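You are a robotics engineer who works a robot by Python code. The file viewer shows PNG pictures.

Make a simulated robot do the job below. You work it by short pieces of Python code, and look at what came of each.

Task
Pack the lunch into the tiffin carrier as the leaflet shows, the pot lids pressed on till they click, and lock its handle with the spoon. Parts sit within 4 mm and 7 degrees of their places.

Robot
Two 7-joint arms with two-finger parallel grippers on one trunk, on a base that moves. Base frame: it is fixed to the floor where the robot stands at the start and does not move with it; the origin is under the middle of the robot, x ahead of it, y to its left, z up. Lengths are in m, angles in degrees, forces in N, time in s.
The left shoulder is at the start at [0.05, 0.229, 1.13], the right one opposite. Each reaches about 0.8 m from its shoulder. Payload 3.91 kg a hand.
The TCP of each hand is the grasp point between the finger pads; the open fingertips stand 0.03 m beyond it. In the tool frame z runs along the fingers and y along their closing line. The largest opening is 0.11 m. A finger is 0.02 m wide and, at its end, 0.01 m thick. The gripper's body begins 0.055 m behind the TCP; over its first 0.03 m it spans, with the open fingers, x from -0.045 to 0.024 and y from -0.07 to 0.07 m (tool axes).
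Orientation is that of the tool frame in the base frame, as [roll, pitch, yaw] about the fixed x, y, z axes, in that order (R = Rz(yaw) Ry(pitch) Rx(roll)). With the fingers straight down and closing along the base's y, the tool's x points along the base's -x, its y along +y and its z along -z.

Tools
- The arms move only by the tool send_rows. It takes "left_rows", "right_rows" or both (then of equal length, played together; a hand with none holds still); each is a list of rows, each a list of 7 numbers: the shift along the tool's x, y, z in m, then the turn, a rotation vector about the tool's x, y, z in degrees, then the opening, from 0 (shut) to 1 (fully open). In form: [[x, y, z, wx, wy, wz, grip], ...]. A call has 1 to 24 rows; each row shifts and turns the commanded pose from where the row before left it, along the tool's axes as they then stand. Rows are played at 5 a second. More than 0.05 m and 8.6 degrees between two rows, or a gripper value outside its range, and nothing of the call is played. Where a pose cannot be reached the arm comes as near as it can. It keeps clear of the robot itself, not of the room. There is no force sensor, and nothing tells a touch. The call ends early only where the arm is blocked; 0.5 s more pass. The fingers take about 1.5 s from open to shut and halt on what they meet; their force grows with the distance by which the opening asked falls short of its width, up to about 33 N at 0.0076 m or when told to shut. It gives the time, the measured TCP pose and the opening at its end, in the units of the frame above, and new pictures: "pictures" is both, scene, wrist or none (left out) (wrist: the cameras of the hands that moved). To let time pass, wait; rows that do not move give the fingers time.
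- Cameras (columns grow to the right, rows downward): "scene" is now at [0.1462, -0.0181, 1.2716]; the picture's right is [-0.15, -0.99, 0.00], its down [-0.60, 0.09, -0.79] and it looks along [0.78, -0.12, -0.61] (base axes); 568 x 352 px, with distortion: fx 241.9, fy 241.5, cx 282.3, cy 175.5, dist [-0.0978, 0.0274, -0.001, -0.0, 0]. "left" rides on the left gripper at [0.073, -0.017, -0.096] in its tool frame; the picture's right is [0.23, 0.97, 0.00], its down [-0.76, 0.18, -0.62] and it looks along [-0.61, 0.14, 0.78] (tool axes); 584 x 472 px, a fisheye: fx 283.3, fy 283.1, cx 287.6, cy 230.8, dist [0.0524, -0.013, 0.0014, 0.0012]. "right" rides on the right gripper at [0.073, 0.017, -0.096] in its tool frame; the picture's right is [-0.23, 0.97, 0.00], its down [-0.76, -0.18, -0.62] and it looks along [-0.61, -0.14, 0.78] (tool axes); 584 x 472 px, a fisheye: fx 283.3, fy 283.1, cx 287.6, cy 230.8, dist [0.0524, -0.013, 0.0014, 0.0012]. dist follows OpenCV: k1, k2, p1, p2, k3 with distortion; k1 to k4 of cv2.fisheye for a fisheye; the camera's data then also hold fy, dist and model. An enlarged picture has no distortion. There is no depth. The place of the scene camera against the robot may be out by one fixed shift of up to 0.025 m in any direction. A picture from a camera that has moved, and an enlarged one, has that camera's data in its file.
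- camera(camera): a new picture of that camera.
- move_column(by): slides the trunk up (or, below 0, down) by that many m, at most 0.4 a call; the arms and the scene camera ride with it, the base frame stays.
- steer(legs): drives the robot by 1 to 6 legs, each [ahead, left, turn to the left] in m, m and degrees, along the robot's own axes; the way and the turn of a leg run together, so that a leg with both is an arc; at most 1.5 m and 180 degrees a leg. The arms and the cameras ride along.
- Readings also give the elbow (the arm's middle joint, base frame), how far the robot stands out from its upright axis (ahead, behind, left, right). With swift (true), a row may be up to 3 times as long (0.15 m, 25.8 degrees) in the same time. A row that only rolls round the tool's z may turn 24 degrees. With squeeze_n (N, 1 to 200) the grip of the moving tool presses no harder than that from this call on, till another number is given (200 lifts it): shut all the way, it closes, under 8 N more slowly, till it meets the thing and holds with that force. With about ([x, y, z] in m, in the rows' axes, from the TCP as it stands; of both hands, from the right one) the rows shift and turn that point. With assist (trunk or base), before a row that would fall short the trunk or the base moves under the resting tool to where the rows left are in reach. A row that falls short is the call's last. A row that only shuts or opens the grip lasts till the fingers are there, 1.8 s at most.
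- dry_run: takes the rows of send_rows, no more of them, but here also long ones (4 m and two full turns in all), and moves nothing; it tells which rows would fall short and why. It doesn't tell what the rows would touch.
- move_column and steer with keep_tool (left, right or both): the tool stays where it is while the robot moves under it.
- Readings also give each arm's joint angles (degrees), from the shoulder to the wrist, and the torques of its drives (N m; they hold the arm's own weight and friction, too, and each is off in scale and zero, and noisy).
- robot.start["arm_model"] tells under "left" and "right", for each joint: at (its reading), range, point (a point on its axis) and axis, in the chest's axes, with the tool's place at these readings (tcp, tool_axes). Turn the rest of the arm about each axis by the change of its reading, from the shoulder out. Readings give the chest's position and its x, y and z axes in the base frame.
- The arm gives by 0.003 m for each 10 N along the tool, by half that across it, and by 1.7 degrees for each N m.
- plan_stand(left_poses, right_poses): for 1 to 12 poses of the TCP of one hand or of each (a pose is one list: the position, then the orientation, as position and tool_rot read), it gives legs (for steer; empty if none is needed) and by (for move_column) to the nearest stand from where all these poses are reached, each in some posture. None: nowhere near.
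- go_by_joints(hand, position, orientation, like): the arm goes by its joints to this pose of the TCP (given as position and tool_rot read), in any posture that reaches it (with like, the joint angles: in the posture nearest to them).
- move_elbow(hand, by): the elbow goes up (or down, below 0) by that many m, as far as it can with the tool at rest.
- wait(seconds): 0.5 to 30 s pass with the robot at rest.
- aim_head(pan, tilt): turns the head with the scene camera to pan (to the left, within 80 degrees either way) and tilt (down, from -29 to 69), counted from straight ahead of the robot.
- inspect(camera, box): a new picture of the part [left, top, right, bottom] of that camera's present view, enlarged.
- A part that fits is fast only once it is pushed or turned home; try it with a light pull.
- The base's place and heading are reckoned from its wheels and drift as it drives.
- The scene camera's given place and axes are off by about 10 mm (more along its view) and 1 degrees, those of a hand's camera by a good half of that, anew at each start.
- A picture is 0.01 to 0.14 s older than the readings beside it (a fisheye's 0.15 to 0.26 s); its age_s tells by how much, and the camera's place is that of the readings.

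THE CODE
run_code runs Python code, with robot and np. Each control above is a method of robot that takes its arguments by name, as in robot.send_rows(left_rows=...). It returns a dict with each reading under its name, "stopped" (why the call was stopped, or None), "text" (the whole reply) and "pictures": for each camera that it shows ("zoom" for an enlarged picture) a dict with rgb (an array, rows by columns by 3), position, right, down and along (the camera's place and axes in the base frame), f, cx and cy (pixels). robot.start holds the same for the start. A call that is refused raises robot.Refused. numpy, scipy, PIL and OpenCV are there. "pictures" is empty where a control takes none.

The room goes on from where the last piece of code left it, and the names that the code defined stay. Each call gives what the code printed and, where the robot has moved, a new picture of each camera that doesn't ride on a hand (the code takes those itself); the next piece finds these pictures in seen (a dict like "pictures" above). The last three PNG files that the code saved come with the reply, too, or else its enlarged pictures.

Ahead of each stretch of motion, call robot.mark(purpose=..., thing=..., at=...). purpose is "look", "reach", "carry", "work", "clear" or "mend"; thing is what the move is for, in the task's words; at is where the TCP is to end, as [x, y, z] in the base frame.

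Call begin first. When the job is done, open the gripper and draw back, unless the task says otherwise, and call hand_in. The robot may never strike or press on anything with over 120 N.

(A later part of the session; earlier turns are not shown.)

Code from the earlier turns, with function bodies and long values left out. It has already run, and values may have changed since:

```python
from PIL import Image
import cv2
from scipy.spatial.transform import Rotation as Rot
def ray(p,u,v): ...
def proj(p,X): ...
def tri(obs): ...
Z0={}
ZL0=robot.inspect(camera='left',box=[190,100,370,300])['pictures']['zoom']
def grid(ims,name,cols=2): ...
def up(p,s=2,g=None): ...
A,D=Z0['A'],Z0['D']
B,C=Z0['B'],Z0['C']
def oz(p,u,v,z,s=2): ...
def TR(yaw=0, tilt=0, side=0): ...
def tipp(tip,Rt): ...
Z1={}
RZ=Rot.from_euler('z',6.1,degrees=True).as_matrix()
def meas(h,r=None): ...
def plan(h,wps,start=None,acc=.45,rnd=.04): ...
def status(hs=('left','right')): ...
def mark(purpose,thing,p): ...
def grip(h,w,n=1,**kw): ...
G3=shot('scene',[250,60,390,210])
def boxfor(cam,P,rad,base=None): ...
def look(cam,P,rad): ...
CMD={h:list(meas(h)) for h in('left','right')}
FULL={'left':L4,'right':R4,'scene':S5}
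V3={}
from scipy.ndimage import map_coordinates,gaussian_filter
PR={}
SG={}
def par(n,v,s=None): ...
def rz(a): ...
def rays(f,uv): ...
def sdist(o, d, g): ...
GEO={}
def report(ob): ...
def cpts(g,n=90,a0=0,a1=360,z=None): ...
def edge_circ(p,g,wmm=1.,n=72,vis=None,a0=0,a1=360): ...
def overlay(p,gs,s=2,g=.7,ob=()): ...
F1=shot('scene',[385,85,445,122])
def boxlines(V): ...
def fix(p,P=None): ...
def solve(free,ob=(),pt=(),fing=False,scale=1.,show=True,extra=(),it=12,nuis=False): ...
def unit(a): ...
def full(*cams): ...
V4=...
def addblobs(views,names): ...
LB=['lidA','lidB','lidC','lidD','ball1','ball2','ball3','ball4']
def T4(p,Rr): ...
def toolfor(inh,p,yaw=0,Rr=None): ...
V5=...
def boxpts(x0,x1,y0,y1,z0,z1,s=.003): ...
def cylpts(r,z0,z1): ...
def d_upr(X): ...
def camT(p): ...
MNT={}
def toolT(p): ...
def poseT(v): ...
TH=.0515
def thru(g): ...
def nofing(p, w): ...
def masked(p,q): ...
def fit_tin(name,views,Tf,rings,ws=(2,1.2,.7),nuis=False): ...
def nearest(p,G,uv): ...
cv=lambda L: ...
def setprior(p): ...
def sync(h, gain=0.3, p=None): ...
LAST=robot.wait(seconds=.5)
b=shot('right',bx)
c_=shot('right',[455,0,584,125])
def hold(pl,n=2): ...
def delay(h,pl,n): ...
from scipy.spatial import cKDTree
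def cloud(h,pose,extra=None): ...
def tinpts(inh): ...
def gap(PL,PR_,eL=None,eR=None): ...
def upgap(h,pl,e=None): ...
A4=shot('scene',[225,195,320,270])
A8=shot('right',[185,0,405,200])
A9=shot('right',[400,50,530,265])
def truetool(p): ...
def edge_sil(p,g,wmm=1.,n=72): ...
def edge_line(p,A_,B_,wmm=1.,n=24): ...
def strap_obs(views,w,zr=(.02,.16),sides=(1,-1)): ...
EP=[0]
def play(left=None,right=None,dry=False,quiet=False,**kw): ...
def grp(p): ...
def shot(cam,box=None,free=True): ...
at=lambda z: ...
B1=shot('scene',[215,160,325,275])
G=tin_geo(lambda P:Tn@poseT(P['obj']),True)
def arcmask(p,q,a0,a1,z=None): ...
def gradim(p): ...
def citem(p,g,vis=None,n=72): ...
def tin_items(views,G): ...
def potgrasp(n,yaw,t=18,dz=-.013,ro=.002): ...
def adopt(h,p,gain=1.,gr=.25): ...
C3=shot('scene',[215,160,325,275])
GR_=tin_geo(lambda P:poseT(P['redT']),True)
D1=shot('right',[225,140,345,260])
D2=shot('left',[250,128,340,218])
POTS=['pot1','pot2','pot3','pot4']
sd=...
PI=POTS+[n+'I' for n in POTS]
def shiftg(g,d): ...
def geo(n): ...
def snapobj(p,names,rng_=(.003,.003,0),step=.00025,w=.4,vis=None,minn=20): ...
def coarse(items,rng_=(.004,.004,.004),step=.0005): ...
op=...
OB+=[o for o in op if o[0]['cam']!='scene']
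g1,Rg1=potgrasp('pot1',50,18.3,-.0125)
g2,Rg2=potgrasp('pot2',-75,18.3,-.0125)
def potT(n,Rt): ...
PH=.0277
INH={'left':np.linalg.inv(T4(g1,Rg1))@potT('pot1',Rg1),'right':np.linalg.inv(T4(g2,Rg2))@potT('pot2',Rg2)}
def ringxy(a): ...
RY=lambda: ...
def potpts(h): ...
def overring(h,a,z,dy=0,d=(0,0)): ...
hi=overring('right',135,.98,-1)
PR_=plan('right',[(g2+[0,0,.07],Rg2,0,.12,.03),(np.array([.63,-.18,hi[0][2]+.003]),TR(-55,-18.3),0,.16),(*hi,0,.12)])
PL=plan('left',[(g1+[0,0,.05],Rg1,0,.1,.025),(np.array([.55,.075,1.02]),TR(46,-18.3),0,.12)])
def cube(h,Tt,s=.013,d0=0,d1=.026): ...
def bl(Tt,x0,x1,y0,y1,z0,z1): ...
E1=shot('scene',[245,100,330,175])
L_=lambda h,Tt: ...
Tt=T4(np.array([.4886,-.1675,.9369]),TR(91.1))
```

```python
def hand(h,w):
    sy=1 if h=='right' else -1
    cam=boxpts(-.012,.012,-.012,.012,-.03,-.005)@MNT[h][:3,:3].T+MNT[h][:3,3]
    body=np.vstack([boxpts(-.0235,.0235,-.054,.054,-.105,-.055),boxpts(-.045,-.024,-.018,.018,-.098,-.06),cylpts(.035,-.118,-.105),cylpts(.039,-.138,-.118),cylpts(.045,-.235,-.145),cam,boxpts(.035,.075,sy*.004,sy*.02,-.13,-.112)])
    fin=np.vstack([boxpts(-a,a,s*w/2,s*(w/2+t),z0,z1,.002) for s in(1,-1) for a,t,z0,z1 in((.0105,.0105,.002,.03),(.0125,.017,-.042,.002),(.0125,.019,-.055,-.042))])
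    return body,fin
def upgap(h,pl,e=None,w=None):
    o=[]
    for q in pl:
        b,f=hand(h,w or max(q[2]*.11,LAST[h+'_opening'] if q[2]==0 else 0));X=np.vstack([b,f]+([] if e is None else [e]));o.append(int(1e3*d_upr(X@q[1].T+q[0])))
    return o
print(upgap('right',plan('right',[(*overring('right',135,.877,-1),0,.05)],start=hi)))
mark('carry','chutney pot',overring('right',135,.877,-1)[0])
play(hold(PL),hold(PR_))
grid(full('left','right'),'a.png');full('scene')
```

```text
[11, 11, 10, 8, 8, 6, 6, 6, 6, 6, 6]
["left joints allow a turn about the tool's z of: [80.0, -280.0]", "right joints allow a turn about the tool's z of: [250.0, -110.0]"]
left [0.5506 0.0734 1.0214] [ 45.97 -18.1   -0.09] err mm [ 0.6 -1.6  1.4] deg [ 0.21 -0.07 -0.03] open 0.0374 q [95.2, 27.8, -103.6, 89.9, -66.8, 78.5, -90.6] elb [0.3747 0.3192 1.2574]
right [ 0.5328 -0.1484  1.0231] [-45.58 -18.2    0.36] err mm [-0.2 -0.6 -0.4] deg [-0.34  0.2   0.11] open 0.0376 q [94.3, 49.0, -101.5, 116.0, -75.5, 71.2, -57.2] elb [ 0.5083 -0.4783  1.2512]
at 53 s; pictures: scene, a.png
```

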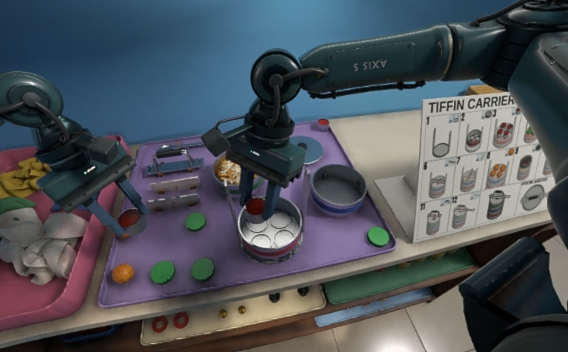

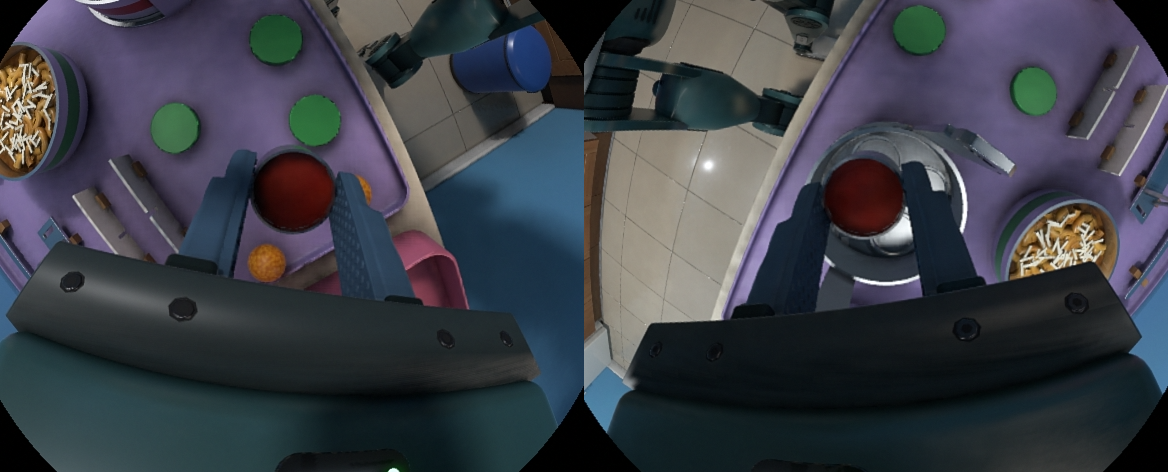

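```python
def hgeo(p,h,r,z0,z1):
    def fn(P):
        Tc=camT(p);v=P[grp(p)];D=T4(Tc[:3,3]+Tc[:3,:3]@v[:3],Tc[:3,:3]@cv2.Rodrigues(v[3:])[0])@np.linalg.inv(MNT[h])@INH[h]@poseT(P['held'])
        return ('c',[0,0],z0,z1,r,(D[:3,:3],D[:3,3]))
    return fn
def fit_pot_in(h,show=True):
    Tt=T4(*CMD[h])@INH[h];p=look(h,Tt[:3,3]+[0,0,.022],.027);par('held',np.zeros(6),[.002,.002,.0015,.02,.02,.001])
    gs=[hgeo(p,h,.0194,PH,PH),hgeo(p,h,.0181,PH,PH)];ob=snapobj(p,gs,(.003,.003,.002),.0004,.4);solve(['held'],ob,show=False)
    ob=snapobj(p,gs,(0,0,0),.0004,.3);sil=hgeo(p,h,.0194,.0003,.0003)
    def vis(f,X):
        d=X-f['position'];return sdist(f['position'],d/np.linalg.norm(d,axis=1)[:,None],hgeo(p,h,.0194,.0003,PH)(PR))[0]>-2e-5
    q=masked(p,edge_circ(p,sil(PR),.8,vis=vis))
    if len(q)>5: ob.append((p,sil,q,.5))
    rs=solve(['held'],ob,show=False);print('in hand',h,np.round(1e3*PR['held'][:3],1),np.round(np.degrees(PR['held'][3:5]),1),'res %.2f'%np.median(np.abs(np.concatenate(rs))))
    im=overlay(p,[g(PR) for g in gs+[sil]],1,ob=[o[:3] for o in ob]);INH[h]=INH[h]@poseT(PR['held']);PR['held'][:]=0;return im
GEO['redO']=GR_['o'];GEO['redIn']=GR_['i']
for k in range(4): GEO['rr%d'%k]=GR_['r%d'%k]
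def inview(cam,P,m=15):
    f=fix(FULL[cam]);P=np.array(P,float)
    if (P-f['position'])@f['along']<.03: return False
    u,v=proj(f,P)[0];H,Wd=f['rgb'].shape[:2]
    if cam=='scene': return m<u<Wd-m and m<v<H-m
    lim=np.interp(u,[0,60,520,584],[300,240,310,330]) if cam=='left' else np.interp(u,[0,64,524,584],[330,320,255,300])
    return m<u<Wd-m and m<v<lim-m/2 and np.hypot(u-288,v-231)<325
TINS={'red':(['redO','redIn'],lambda:np.r_[PR['redT'][:2],PR['redT'][2]+TH]),'green':(['green','greenI'],lambda:np.r_[PR['green'],PR['tin'][0]]),'blue':(['blue','blueI'],lambda:np.r_[PR['blue'],PR['tin'][0]])}
LOOSE=list(LB)
def occl(p,q,gs):
    for g in gs:
        if len(q): q=q[sdist(*rays(fix(p),q),g)[0]>.0008]
    return q
def locate(cam,tins=('red','green','blue'),hide=(),use_loose=True,extra=lambda:[]):
    full(cam);ob=[];ps=[]
    for n in tins:
        c=TINS[n][1]()
        if inview(cam,c,-40):
            bx=boxfor(cam,c,.072)
            if bx[2]-bx[0]>20 and bx[3]-bx[1]>20:
                p=shot(cam,bx);ps.append((p,TINS[n][0]));ob+=[(p,m,occl(p,q,hide)) for _,m,q in snapobj(p,TINS[n][0],(.004,.004,0),.0004,.6,minn=10)]
    if use_loose:
        for n in LOOSE:
            c=np.r_[PR[n],.877]
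            if inview(cam,c): p=look(cam,c,.032);ob+=[(p,m,masked(p,q)) for _,m,q in addblobs([p],[n])]
    ob=[o for o in ob if len(o[2])>8]+extra();rs=solve([],ob,nuis=True,show=False,scale=.7)
    g=FULL[cam];print('located',cam,[(o[1] if isinstance(o[1],str) else '*',round(float(np.median(abs(r))),2)) for o,r in zip(ob,rs)],'resid',np.round(1e3*camT(g)[:3,:3]@(PR[grp(g)]-SG[grp(g)][0])[:3],1))
    return ps,ob
def heldcyl(h,r,z1): Tt=toolT(FULL[h])@INH[h];return ('c',[0,0],0,z1,r,(Tt[:3,:3],Tt[:3,3]))
def heldpose(h): return truetool(FULL[h])@INH[h]
im1=fit_pot_in('right');im2=fit_pot_in('left')
ps,ob=locate('right',hide=[heldcyl('right',.02,PH)])
Tt=heldpose('right');print('pot - ring',1e3*(Tt[:3,3]-ringxy(135)),Rot.from_matrix(Tt[:3,:3]).as_euler('xyz',degrees=True),'true-CMD',1e3*(truetool(FULL['right'])[:3,3]-CMD['right'][0]))
grid([im1,im2,overlay(ps[0][0],ps[0][1]+['rr0','rr1','rr2','rr3'],1,ob=ob)],'a.png')
```

```text
in hand right [-0.3 -0.3  0.6] [ 0.1 -0. ] res 0.15
in hand left [ 0.9 -1.   1.6] [ 0.1 -0.2] res 0.17
located right [('redO', 0.09), ('redIn', 0.2), ('green', 0.19), ('greenI', 0.17), ('lidB', 0.45), ('lidC', 0.41)] resid [ 2.3 -0.3 -0.2]
pot - ring [ 1.8168 -0.5545 98.6166] [ -0.1101  -0.0628 -45.6166] true-CMD [ 2.385  -0.3708 -0.5043]
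at 53 s; pictures: a.png
```

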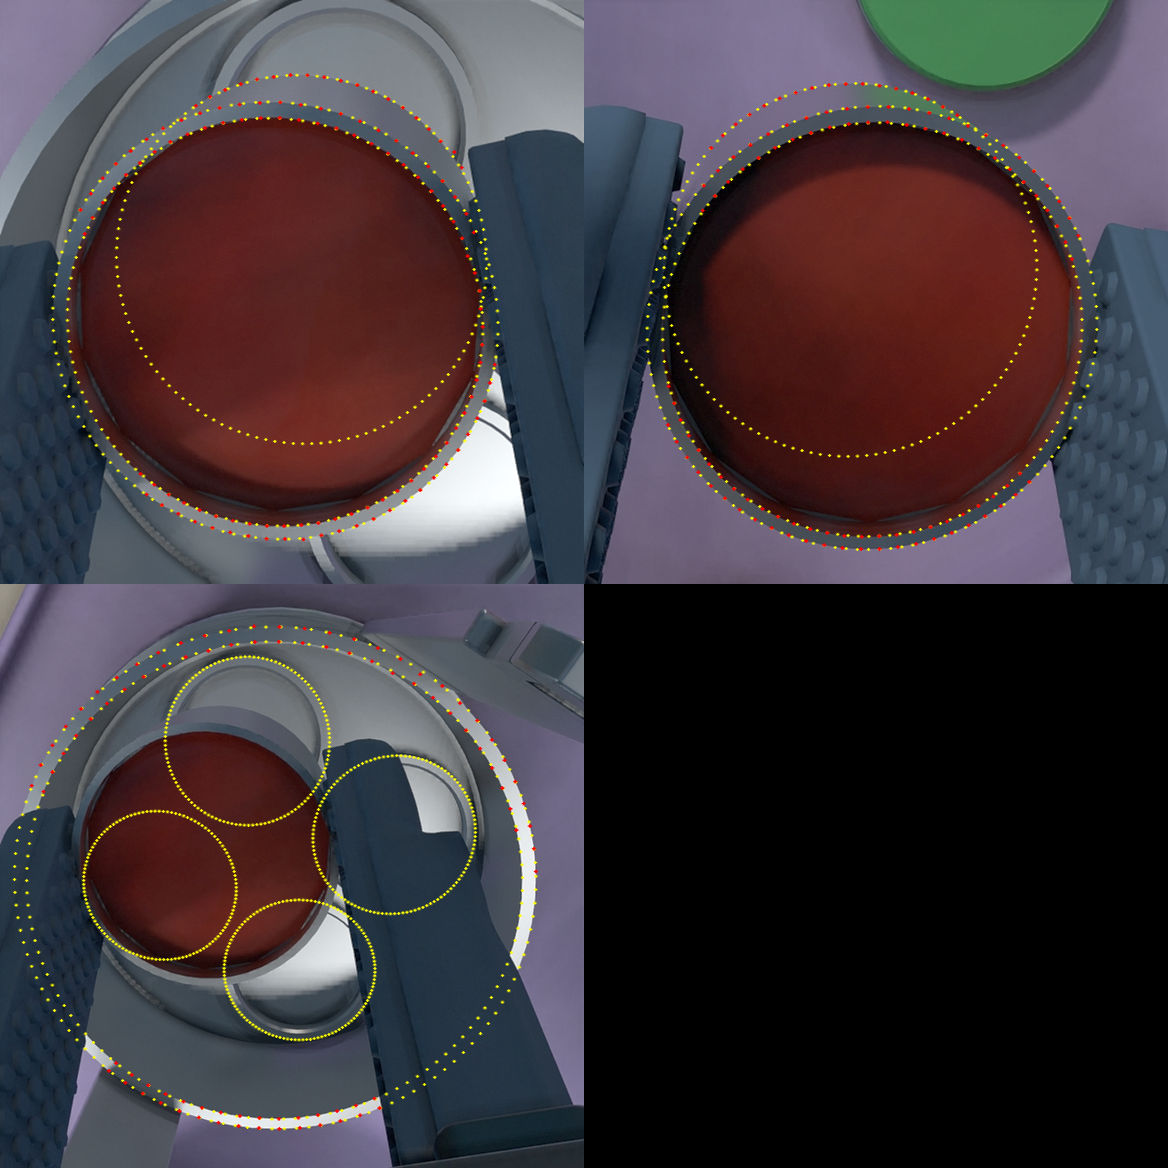

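```python
locate('left',hide=[heldcyl('left',.02,PH)]);print(1e3*(truetool(FULL['left'])[:3,3]-CMD['left'][0]))
locate('scene',tins=('blue',));g=FULL['scene'];print(g['position'],np.degrees(camT(g)[:3,:3]@PR[g['g']][3:]))
for p in(V3['Sred'],A4,B1,C3): print(p['g'],p['position'],p['along'],np.round(1e3*camT(p)[:3,:3]@PR[p['g']][:3],1),np.round(np.degrees(camT(p)[:3,:3]@PR[p['g']][3:]),2))
print(LAST['robot x, y, heading'],LAST['chest position'],LAST['chest axes'])
g=FULL['right'];print(np.degrees(camT(g)[:3,:3]@PR[g['g']][3:]),toolT(g)[:3,3]-CMD['right'][0])
```

```text
located left [('green', 0.11), ('greenI', 0.11), ('lidA', 0.4), ('lidB', 0.43), ('lidC', 0.49), ('ball2', 0.7)] resid [ 0.1  0.7 -0.5]
[0.6521 0.0915 0.0123]
located scene [('blue', 0.02), ('blueI', 0.04), ('lidA', 0.21), ('lidB', 0.2), ('lidC', 0.19), ('lidD', 0.46), ('ball1', 0.15)] resid [-1.  -0.1  0.1]
[ 0.2732 -0.1201  1.3603] [-0.0435  0.0703 -0.0401]
g9s [ 0.273  -0.1201  1.3643] [ 0.67   -0.1295 -0.7309] [-1.5 -0.6 -0.2] [ 0.01  0.01 -0.02]
g9s [ 0.2731 -0.1201  1.3638] [ 0.67   -0.1296 -0.731 ] [-1.5 -0.6 -0.2] [ 0.01  0.01 -0.02]
g24s [ 0.2731 -0.1202  1.3647] [ 0.67   -0.1295 -0.731 ] [-2.3  1.  -0.9] [-0.13 -0.13 -0.05]
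g28s [ 0.2731 -0.1201  1.368 ] [ 0.67   -0.1296 -0.7309] [-1.3  0.1 -0.3] [-0.07  0.02 -0.04]
[0.1512, -0.0932, 20.0] [0.1495, -0.0893, 1.2375] [[0.9391, 0.3436, -0.0001], [-0.3436, 0.9391, 0.0], [0.0001, 0.0, 1.0]]
[ 0.002  -0.0721  0.0648] [ 0.      0.0002 -0.0006]
at 53 s; pictures: 260_zoom.png, 261_zoom.png, 262_zoom.png
```

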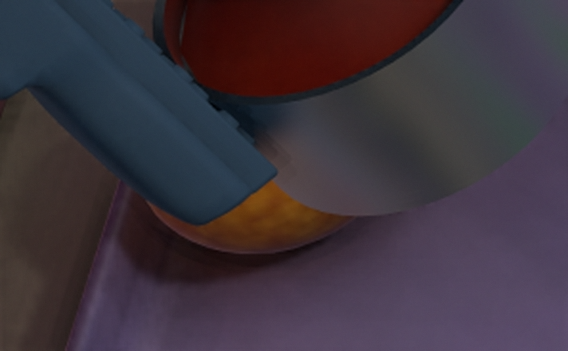

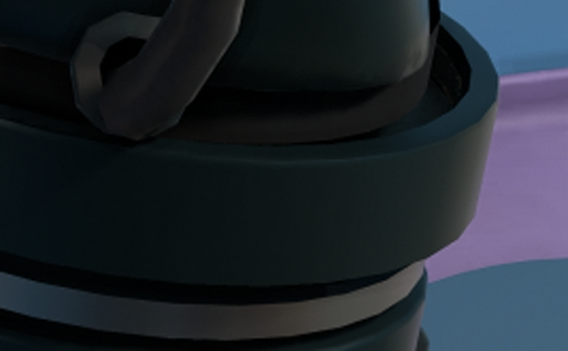

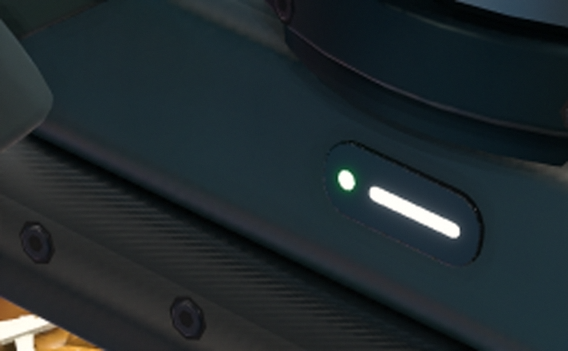

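```python
adopt('right',FULL['right'],1,.3);adopt('left',FULL['left'],.8,.3)
ZR_=ringxy(135)[2]
play(right=hold(plan('right',[(*overring('right',135,.972,-1),0,.04,.003),(*overring('right',135,ZR_+.005,-1),0,.07)])))
def ringcheck(h,a,hide_extra=(),r=.0196,hh=PH):
    full(h);hide=[heldcyl(h,r+.0006,hh)]+list(hide_extra)
    def ex():
        p=look(h,ringxy(a),.034);ex.p=p;n='rr%d'%((a-45)//90)
        return [(p,n,occl(p,masked(p,edge_circ(p,geo(n),.6,vis=thru(geo('redIn')))),hide))] if len(hide_extra)<9 else []
    ps,ob=locate(h,hide=hide,tins=('red',),use_loose=False)
    o2=[o for o in ex() if len(o[2])>4];solve([],ob+o2,nuis=True,show=False,scale=.7)
    Tt=heldpose(h);print('held - ring',np.round(1e3*(Tt[:3,3]-ringxy(a)),1),Rot.from_matrix(Tt[:3,:3]).as_euler('xyz',degrees=True),'true-CMD',np.round(1e3*(truetool(FULL[h])[:3,3]-CMD[h][0]),1))
    cy=('c',[0,0],0,hh,r,(Tt[:3,:3],Tt[:3,3]))
    grid([overlay(ps[0][0],ps[0][1]+['rr0','rr1','rr2','rr3'],1,ob=ob),overlay(ex.p,['rr%d'%((a-45)//90),cy],1,ob=o2)],'a.png')
ringcheck('right',135)
```

```text
adopt right [ 2.4 -0.4 -0.5] [-0.21  0.14  0.07]
adopt left [0.7 0.1 0. ] [ 0.15 -0.07 -0.11]
["right joints allow a turn about the tool's z of: [230.0, -110.0]"]
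right [ 0.5308 -0.1497  0.9298] [-45.81 -18.2    0.27] err mm [-2.7 -2.   0.5] deg [-0.19  0.03 -0.12] open 0.0376 q [82.2, 46.6, -106.2, 111.2, -86.9, 61.8, -59.3] elb [ 0.5124 -0.4687  1.2092]
located right [('redO', 0.21), ('redIn', 0.16)] resid [ 0.8 -0.6  0.8]
held - ring [-0.7 -2.   5.7] [ -0.1397  -0.1008 -45.6835] true-CMD [-0.7 -1.9  0.7]
at 55 s; pictures: scene, a.png
```

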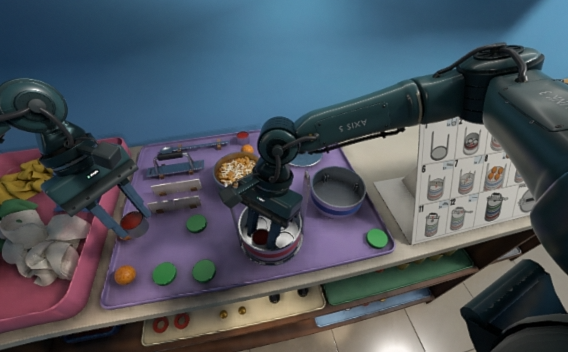

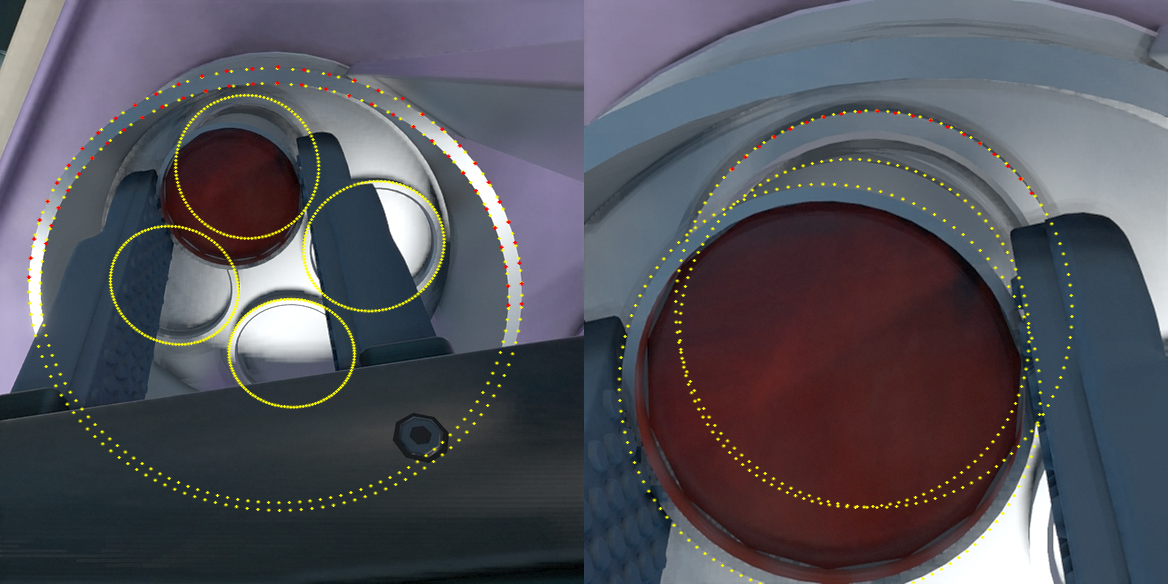

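```python
adopt('right',FULL['right'],1,0)
play(right=hold(plan('right',[(*overring('right',135,ZR_+.003,-1),0,.012,.001),(*overring('right',135,ZR_-.0055,-1),0,.02)])))
print(LAST['right_joint torques'])
im=fit_pot_in('right');ringcheck('right',135)
```

```text
adopt right [-0.7 -1.9  0.7] [-0.17  0.03  0.  ]
["right joints allow a turn about the tool's z of: [230.0, -110.0]"]
right [ 0.5321 -0.1477  0.9206] [-45.81 -18.1    0.27] err mm [-1.4 -0.   1.8] deg [-0.26 -0.04 -0.12] open 0.0376 q [81.1, 45.6, -106.5, 110.0, -87.8, 61.0, -59.4] elb [ 0.515  -0.4638  1.2036]
[11.78, -0.08, 5.54, 1.71, 0.24, -0.52, 0.06]
in hand right [-0.1  0.1  0.3] [0.1 0.3] res 0.22
located right [('redO', 0.28), ('redIn', 0.19)] resid [1.2 0.4 0.7]
held - ring [ 0.2  0.7 -4. ] [  0.0314   0.0271 -45.743 ] true-CMD [0.1 0.7 1.2]
at 56 s; pictures: scene, a.png
```

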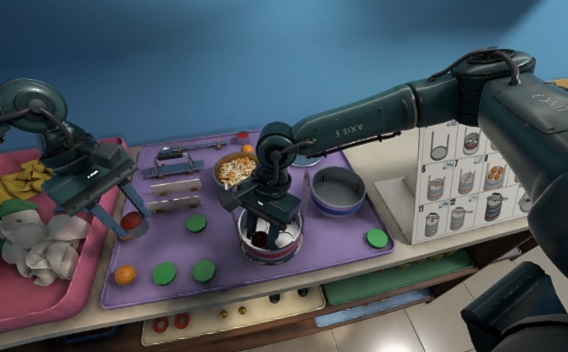

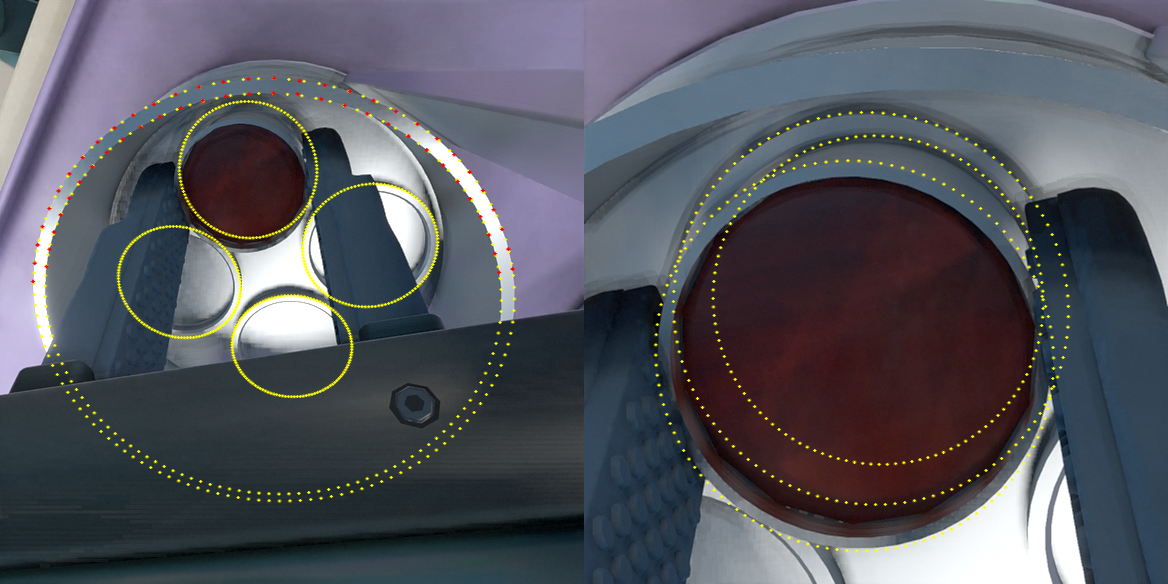

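```python
print(oz(F1,400,512,.8625),oz(F1,650,482,.8625),oz(C,1050,102,.8625),oz(V3['Sfar'],560,45,.8625,1),oz(V4['Rb'],200,135,.8625,1),oz(V4['Rb'],20,260,.8625,1))
W1=shot('scene',[305,112,345,140])
grid([overlay(V4['Rp4'],['pot4'],1.2),up(V4['Rb'],1.2,.7)],'a.png');Image.fromarray(overlay(W1,['pot4'],2)).save('b.png')
```

```text
[ 0.9546 -0.755   0.8625] [ 0.9546 -0.8149  0.8625] [ 0.9553 -0.4945  0.8625] [ 0.9501 -0.4583  0.8625] [ 0.9587 -0.2363  0.8625] [ 0.9614 -0.0638  0.8625]
at 56 s; pictures: a.png, b.png
```

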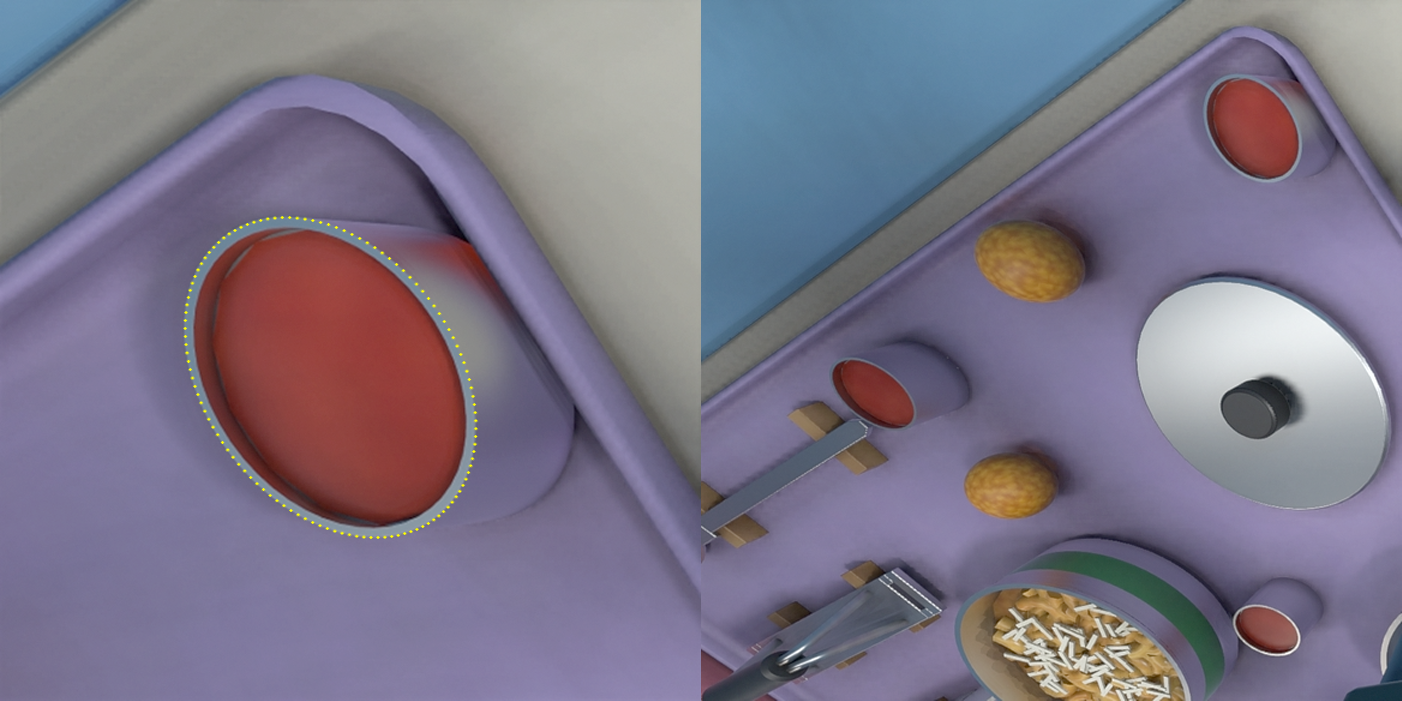

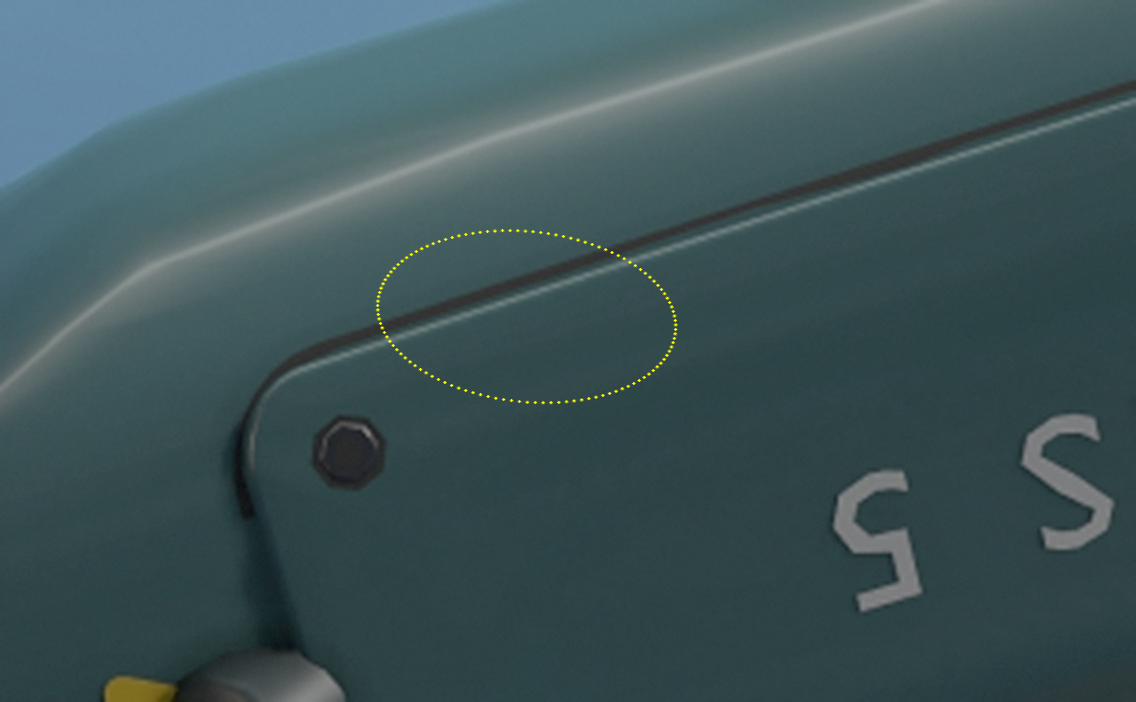

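```python
def tz(obs):
    A_=[];b_=[]
    for p,u,v in obs:
        o,d=ray(fix(p),u,v);n_=np.array([-d[2],d[1]]);n_/=np.linalg.norm(n_);A_.append(n_);b_.append(n_@o[1:])
    return np.linalg.lstsq(np.array(A_),np.array(b_),rcond=None)[0]
print('rim top',tz([(V4['Rp4'],520/1.2,290/1.2),(C,1050/2,232/2)]),tz([(V4['Rp4'],520/1.2,290/1.2),(D,930/2,330/2)]))
for n,yaw,t in(('pot4',-190,18.3),('pot4',-205,18.3),('pot3',-165,18.3),('pot3',-165,19.5)):
    g,Rg=potgrasp(n,yaw,t,-.0115);b_,f_=hand('right',.05);X=np.vstack([b_,f_])@Rg.T+g;wr=g-.19*Rg[:,2]
    print(n,yaw,'max n',X[:,0].max(),'min z',X[:,2].min(),[round(float(np.linalg.norm(wr-[.244,-.319,z])),3) for z in(1.24,1.19,1.15,1.12)])
```

```text
rim top [-0.4219  0.8783] [-0.4206  0.8755]
pot4 -190 max n 0.9501093335715795 min z 0.879494019504329 [0.61, 0.6, 0.594, 0.592]
pot4 -205 max n 0.942862127668767 min z 0.879494019504329 [0.613, 0.603, 0.598, 0.596]
pot3 -165 max n 0.9484138249074282 min z 0.879494019504329 [0.622, 0.612, 0.607, 0.605]
pot3 -165 max n 0.945057028871901 min z 0.8792859682700321 [0.619, 0.608, 0.603, 0.601]
at 56 s; pictures: none, as the robot has not moved
```

```python
print('spoon tip',tri([(fix(V4['Rb']),(868-701)/1.2,428/1.2),(fix(B),797/2,185/2)]),tri([(fix(V4['Rb']),(868-701)/1.2,428/1.2),(fix(Z1['a']),28,412)]))
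p0,R0_=CMD['right']
mark('clear','chutney pot',p0+[0,0,.105])
grip('right',.0445,quiet=True)
PR_=plan('right',[(p0+[0,0,.108],R0_,None,.1,.012),(np.array([.64,-.19,1.035]),TR(-62,-18.3),.05,.22),(np.array([.74,-.30,1.03]),TR(-135,-18.3),None,.24),(np.array([.82,-.38,1.0]),TR(-198,-18.3),.052,.24)])
hi=overring('left',225,.98,1)
PL=delay('left',plan('left',[(np.array([.48,-.06,1.03]),hi[1],0,.18),(np.array([.485,-.15,1.028]),hi[1],0,.15),(*hi,0,.1)]),7)
print(gap(PL,PR_),upgap('right',PR_),upgap('left',PL,potpts('left')));play(PL,PR_,dry=True)
```

```text
spoon tip (array([ 0.8828, -0.0982,  0.8814]), [0.00025780578343773824, 0.00025780578343777695]) (array([ 0.8835, -0.098 ,  0.882 ]), [0.0011548169474050946, 0.0011548169474050723])
["right joints allow a turn about the tool's z of: [230.0, -110.0]"]
[119, 110, 103, 97, 94, 96, 107, 127, 145, 148, 157, 163, 156, 149, 141, 138, 136, 131, 127, 136, 146, 157, 170, 176, 182, 187, 190] [6, 6, 6, 8, 9, 11, 25, 25, 39, 49, 56, 66, 76, 85, 94, 103, 113, 124, 136, 147, 160, 173, 188, 198, 208, 216, 219] [136, 136, 136, 136, 136, 136, 136, 124, 98, 70, 45, 31, 19, 24, 21, 21, 20, 20, 13]
every row is in reach
at 57 s; pictures: scene
```

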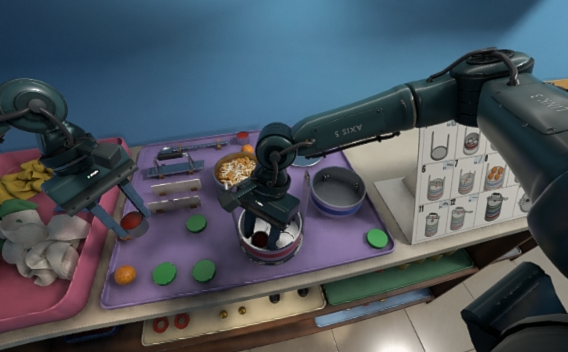

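```python
mark('carry','chutney pot',overring('left',225,.877,1)[0])
play(hold(PL,2),hold(PR_,1))
full('left','right','scene')
im=fit_pot_in('left');ps,ob=locate('left',hide=[heldcyl('left',.02,PH)],tins=('red','blue'))
Tt=heldpose('left');print('pot - ring',1e3*(Tt[:3,3]-ringxy(225)),'true-CMD',1e3*(truetool(FULL['left'])[:3,3]-CMD['left'][0]))
par('pp',ringxy(135)+[0,0,.0235]);gs=[lambda P:('c',P['pp'][:2],P['pp'][2],P['pp'][2],.0194),lambda P:('c',P['pp'][:2],P['pp'][2],P['pp'][2],.0181)]
q1=look('left',PR['pp'],.03);o_=snapobj(q1,gs,(.002,.002,.002),.0004);solve(['pp'],o_);print('placed pot rim - ring',1e3*(PR['pp']-ringxy(135)))
grid([im,overlay(ps[0][0],ps[0][1]+['rr0','rr1','rr2','rr3'],1,ob=ob),overlay(q1,[g(PR) for g in gs],1),FULL['right']['rgb']],'a.png')
```

```text
["left joints allow a turn about the tool's z of: [100.0, -240.0]", "right joints allow a turn about the tool's z of: [120.0, -220.0]"]
left [ 0.5295 -0.185   1.022 ] [ 45.83 -18.5    0.09] err mm [-2.3  1.2  0.1] deg [ 0.03  0.03 -0.48] open 0.0374 q [91.8, -10.7, -100.1, 72.3, -67.6, 73.3, -69.6] elb [0.4415 0.1263 1.2486]
right [ 0.8182 -0.3785  1.0005] [162.2 -18.4  -0. ] err mm [-1.8  1.5  0.5] deg [-0.03 -0.1   0.2 ] open 0.0514 q [92.8, 52.0, -107.1, 69.9, -98.3, 65.0, 53.7] elb [ 0.4993 -0.492   1.249 ]
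in hand left [0.  0.  0.2] [ 0. -0.] res 0.16
located left [('redO', 0.2), ('redIn', 0.2), ('blue', 0.13), ('blueI', 0.07)] resid [-0.3  1.2 -1. ]
pot - ring [-1.6026  1.711  97.548 ] true-CMD [-1.5117  1.6371 -1.1554]
pp [ 0.5274 -0.1432  0.9054] +- [0.2 0.6 1.5]
res med 0.47 p90 1.02
placed pot rim - ring [-0.3604 -0.7597 23.9237]
at 64 s; pictures: scene, a.png
```

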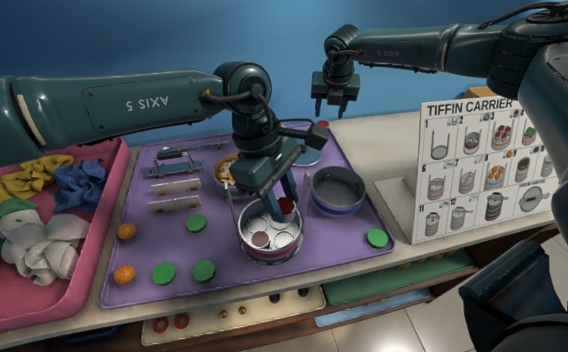

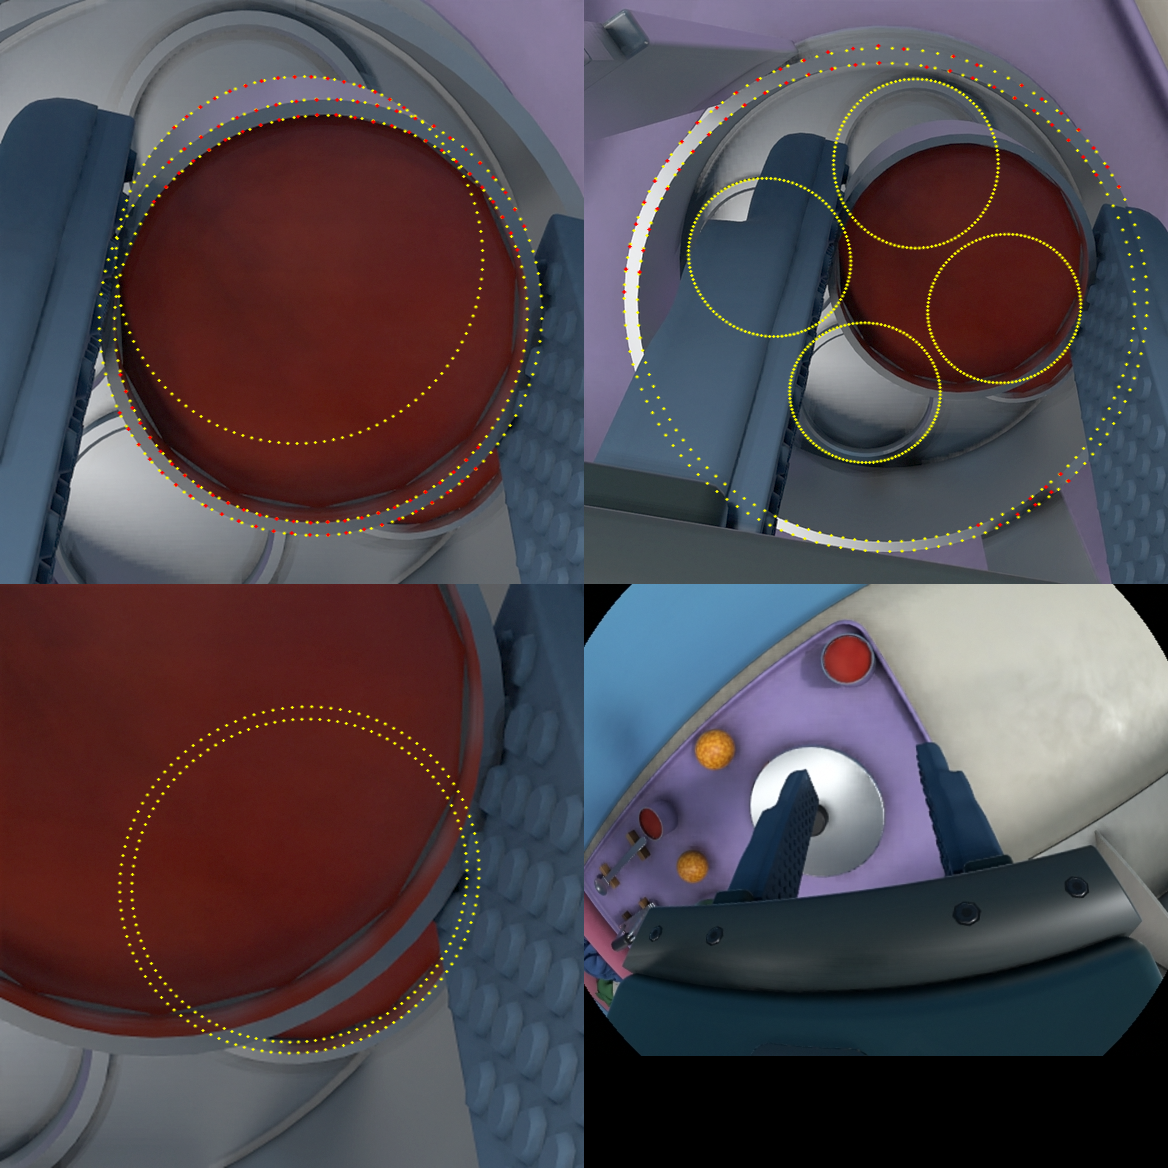

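```python
adopt('left',FULL['left'],.6,.3)
play(left=hold(plan('left',[(*overring('left',225,.972,1),0,.04,.003),(*overring('left',225,ZR_+.005,1),0,.07)])))
ringcheck('left',225)
```

```text
adopt left [-1.5  1.6 -1.2] [ 0.03  0.04 -0.5 ]
["left joints allow a turn about the tool's z of: [100.0, -260.0]"]
left [ 0.531  -0.1885  0.9301] [ 46.4 -18.5   0. ] err mm [-0.9 -2.2  2. ] deg [0.12 0.1  0.09] open 0.0374 q [82.6, -13.6, -107.8, 65.6, -71.4, 66.1, -73.9] elb [0.4396 0.11   1.2004]
located left [('redO', 0.11), ('redIn', 0.11)] resid [ 1.6  1.4 -0.4]
held - ring [1.4 0.3 4.8] [ 0.041   0.0303 46.4003] true-CMD [ 1.4  0.3 -0.2]
at 66 s; pictures: scene, a.png
```

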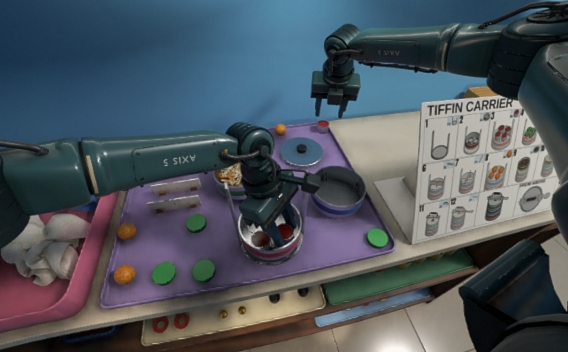

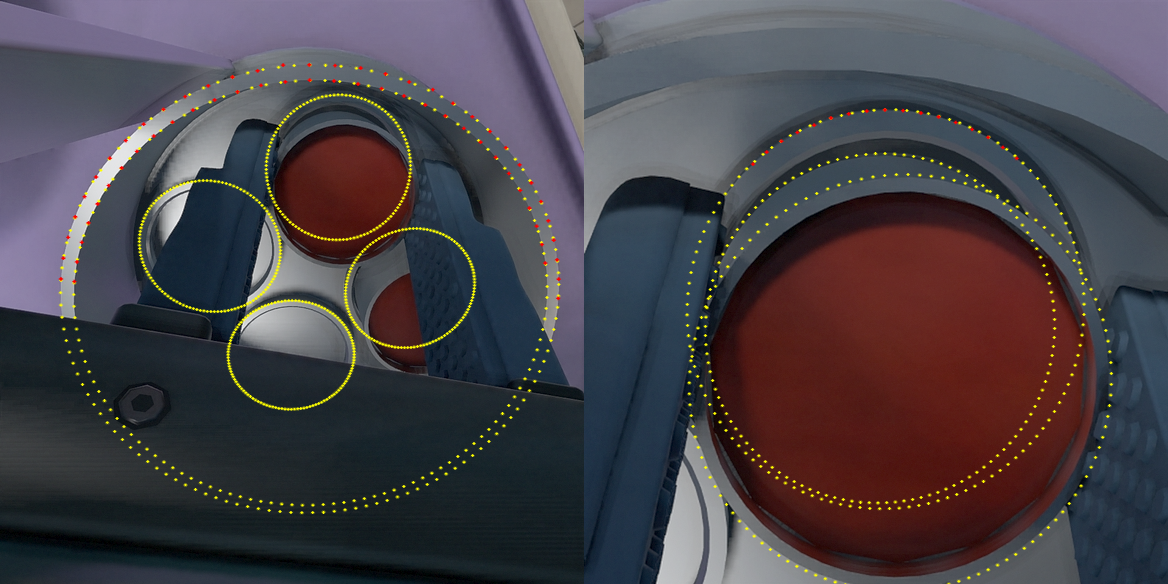

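```python
adopt('left',FULL['left'],.9,0)
play(left=hold(plan('left',[(*overring('left',225,ZR_+.003,1),0,.012,.001),(*overring('left',225,ZR_-.0055,1),0,.02)])))
im=fit_pot_in('left');ringcheck('left',225)
```

```text
adopt left [ 1.4  0.3 -0.2] [0.01 0.05 0.09]
["left joints allow a turn about the tool's z of: [100.0, -260.0]"]
left [ 0.5308 -0.1878  0.9194] [ 46.4 -18.3   0. ] err mm [-1.1 -1.5  1.8] deg [ 0.26 -0.04  0.09] open 0.0374 q [81.6, -13.9, -108.4, 64.9, -71.9, 65.5, -74.2] elb [0.4413 0.108  1.1974]
in hand left [-0.  -0.   0.1] [-0.1  0. ] res 0.16
located left [('redO', 0.12), ('redIn', 0.15)] resid [ 0.8  1.  -0.2]
held - ring [ 0.3 -0.1 -4.4] [ 0.0878 -0.1343 46.447 ] true-CMD [ 0.3 -0.2  1.1]
at 67 s; pictures: scene, a.png
```

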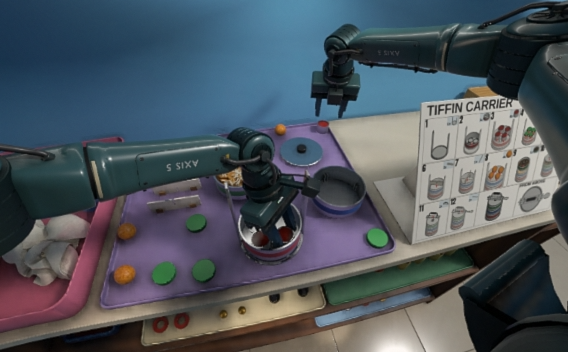

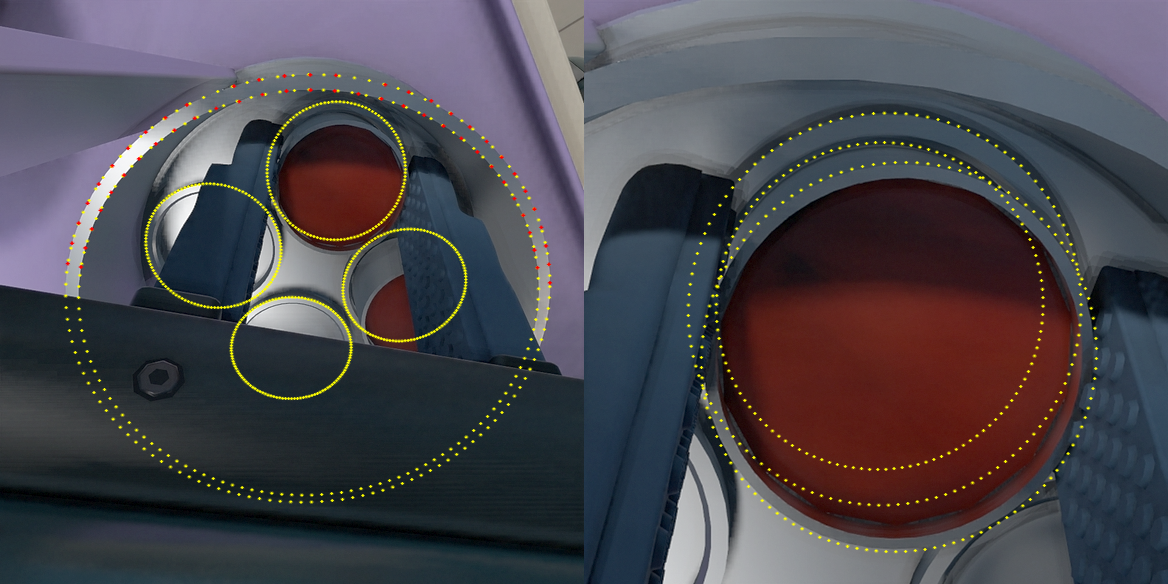

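```python
p0,R0_=CMD['left']
mark('clear','chutney pot',p0+[0,0,.105])
grip('left',.0445,quiet=True)
def lidgrasp(n,yaw,t=18.3,dz=.0045,ro=.002):
    Rt=TR(yaw,-t);return tipp(np.r_[PR[n],PR['zt'][0]+dz]+ro*unit(yaw+180),Rt),Rt
gA,RA=lidgrasp('lidA',46)
PL=plan('left',[(p0+[0,0,.11],R0_,None,.1,.012),(np.array([.48,-.14,1.03]),R0_,None,.2,.02),(np.array([.48,-.04,1.02]),R0_,.055,.22),(gA+[0,0,.05],RA,.058,.2)])
print(upgap('left',PL));assert min(upgap('left',PL))>3
play(PL)
mark('reach','chutney pot',potgrasp('pot4',-200)[0])
LAST=robot.move_column(by=-.09,keep_tool='both');EP[0]+=1;print(LAST['stopped'],LAST['chest position']);status()
grid(full('left','right'),'a.png');full('scene')
```

```text
["left joints allow a turn about the tool's z of: [100.0, -260.0]"]
[6, 6, 6, 7, 10, 11, 24, 23, 23, 19, 39, 58, 86, 105, 110]
["left joints allow a turn about the tool's z of: [80.0, -280.0]"]
left [0.5066 0.0615 0.9506] [ 46.23 -18.4    0.09] err mm [-2.7 -0.3  0.8] deg [-0.14  0.    0.23] open 0.058 q [88.6, 29.3, -109.2, 97.9, -74.6, 67.7, -85.3] elb [0.3717 0.3257 1.2324]
None [0.1517, -0.0913, 1.1556]
left [0.506  0.0606 0.9504] [ 46.26 -18.4    0.18] err mm [-3.3 -1.3  0.6] deg [-0.2  -0.07  0.26] open 0.058 q [98.1, 31.3, -104.6, 101.7, -66.6, 75.5, -83.0] elb [0.3628 0.3328 1.1878]
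right [ 0.8189 -0.379   1.0008] [162.2 -18.5  -0. ] err mm [-1.1  1.   0.8] deg [-0.06 -0.19  0.2 ] open 0.0514 q [102.4, 52.7, -105.7, 70.9, -95.3, 75.1, 50.9] elb [ 0.4951 -0.4991  1.192 ]
at 73 s; pictures: scene, a.png
```

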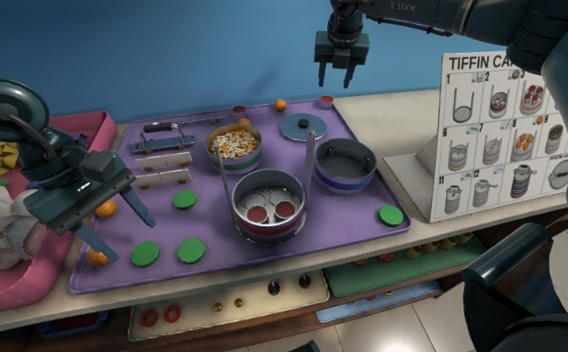

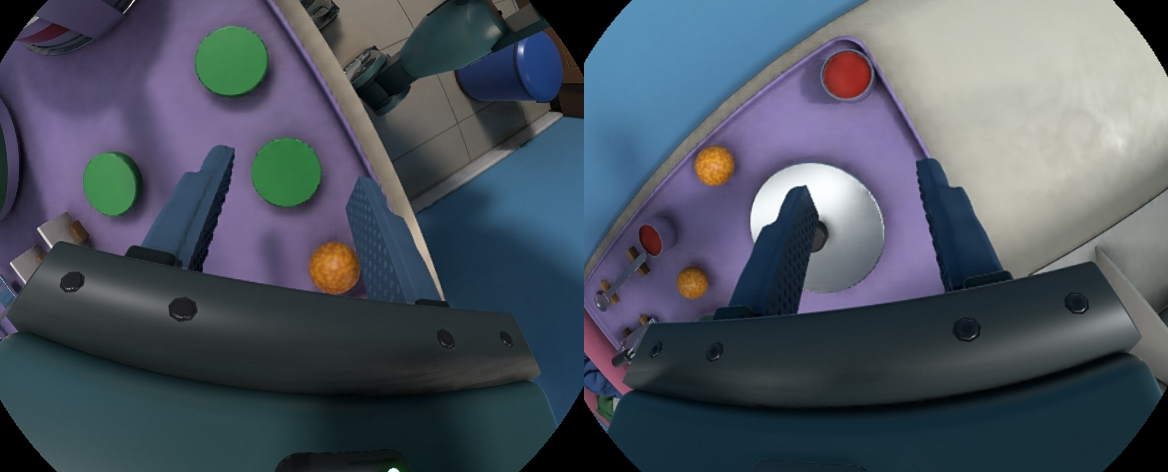

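```python
LOOSE=list(LB)
def potcheck(cam,As,r=(.0194,.0181),z=.0235,show=True):
    ims=[]
    for a in As:
        par('pp',ringxy(a)+[0,0,z]);gs=[lambda P,rr=rr:('c',P['pp'][:2],P['pp'][2],P['pp'][2],rr) for rr in r]
        q1=look(cam,PR['pp'],.03);o_=snapobj(q1,gs,(.002,.002,.003),.0004,vis=thru(geo('redIn')));solve(['pp'],o_,show=False);print(a,'rim - ring',np.round(1e3*(PR['pp']-ringxy(a)),1));ims.append(overlay(q1,[g(PR) for g in gs],1))
    return ims
locate('scene');ims=potcheck('scene',(135,225))
def locpot(h,n):
    def ex(): ex.p=look(h,np.r_[PR[n],.885],.035);return snapobj(ex.p,[n,n+'I'],(.004,.004,0),.00025,.35)
    locate(h,tins=('green',),extra=ex);print('true-CMD',np.round(1e3*(truetool(FULL[h])[:3,3]-CMD[h][0]),1));return overlay(ex.p,[n,n+'I'],1)
ims.append(locpot('right','pot4'));grid(ims,'a.png',3)
def shoulder(h):
    ch=RZ.T@np.array(LAST['chest position']);ax=RZ.T@np.array(LAST['chest axes']).T;return ch+ax@[.05,.229 if h=='left' else -.229,0]
def elbow_at(h,pose,sw=None):
    S_=shoulder(h)
    def basis(Wr):
        a=Wr-S_;d=np.linalg.norm(a);a/=d;s=np.cross(a,[0,0,1.])*(1 if h=='right' else -1);s/=np.linalg.norm(s);u=np.cross(s,a)*(1 if h=='right' else -1);return a,d,s,u
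    if sw is None:
        p,Rr=meas(h);a,d,s,u=basis(p-.19*Rr[:,2]);e=RZ.T@np.array(LAST[h+'_elbow'])-S_;sw=np.arctan2(e@u,e@s)
    Wr=pose[0]-.19*pose[1][:,2];a,d,s,u=basis(Wr);x=(d*d+.3106**2-.3007**2)/(2*d);o=np.sqrt(max(0,.3106**2-x*x));return S_+a*x+o*(np.cos(sw)*s+np.sin(sw)*u),Wr,d
LEAF=np.array([[.47+f*.158,t,.862+f*.252] for f in np.linspace(0,1,20) for t in np.linspace(-.479,-.89,30)]);LK=cKDTree(LEAF)
def leafgap(pl):
    o=[]
    for q in pl:
        e,w_,d=elbow_at('right',q);o.append(int(1e3*LK.query(e+np.linspace(0,1,15)[:,None]*(w_-e))[0].min()))
    return o
adopt('right',FULL['right'],.7,.3)
g4,Rg4=potgrasp('pot4',-200,18.3,-.0103)
PR_=plan('right',[(g4+[0,0,.085],Rg4,.05,.13,.02),(g4+[0,0,.025],Rg4,.05,.08)])
print(leafgap(PR_+[(g4,Rg4)]));play(right=PR_+[(g4,Rg4,.4)],dry=True)
```

```text
located scene [('redO', 0.13), ('redIn', 0.14), ('green', 0.09), ('greenI', 0.11), ('blue', 0.1), ('blueI', 0.12), ('lidA', 0.24), ('lidB', 0.26), ('lidC', 0.3), ('lidD', 0.46), ('ball1', 0.23), ('ball2', 0.58), ('ball3', 0.16)] resid [-0.6  0.3  0.4]
135 rim - ring [-0.8  0.7 23.7]
225 rim - ring [-0.6 -0.2 23.5]
located right [('ball3', 0.21), ('ball4', 0.13), ('pot4', 0.03), ('pot4I', 0.03)] resid [-1.2  0.8 -0.8]
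true-CMD [-1.8  1.9 -0.6]
adopt right [-1.8  1.9 -0.6] [ 0.   -0.17  0.19]
[84, 84, 88, 90, 87, 82, 78, 77, 76]
every row is in reach
at 73 s; pictures: scene, a.png
```

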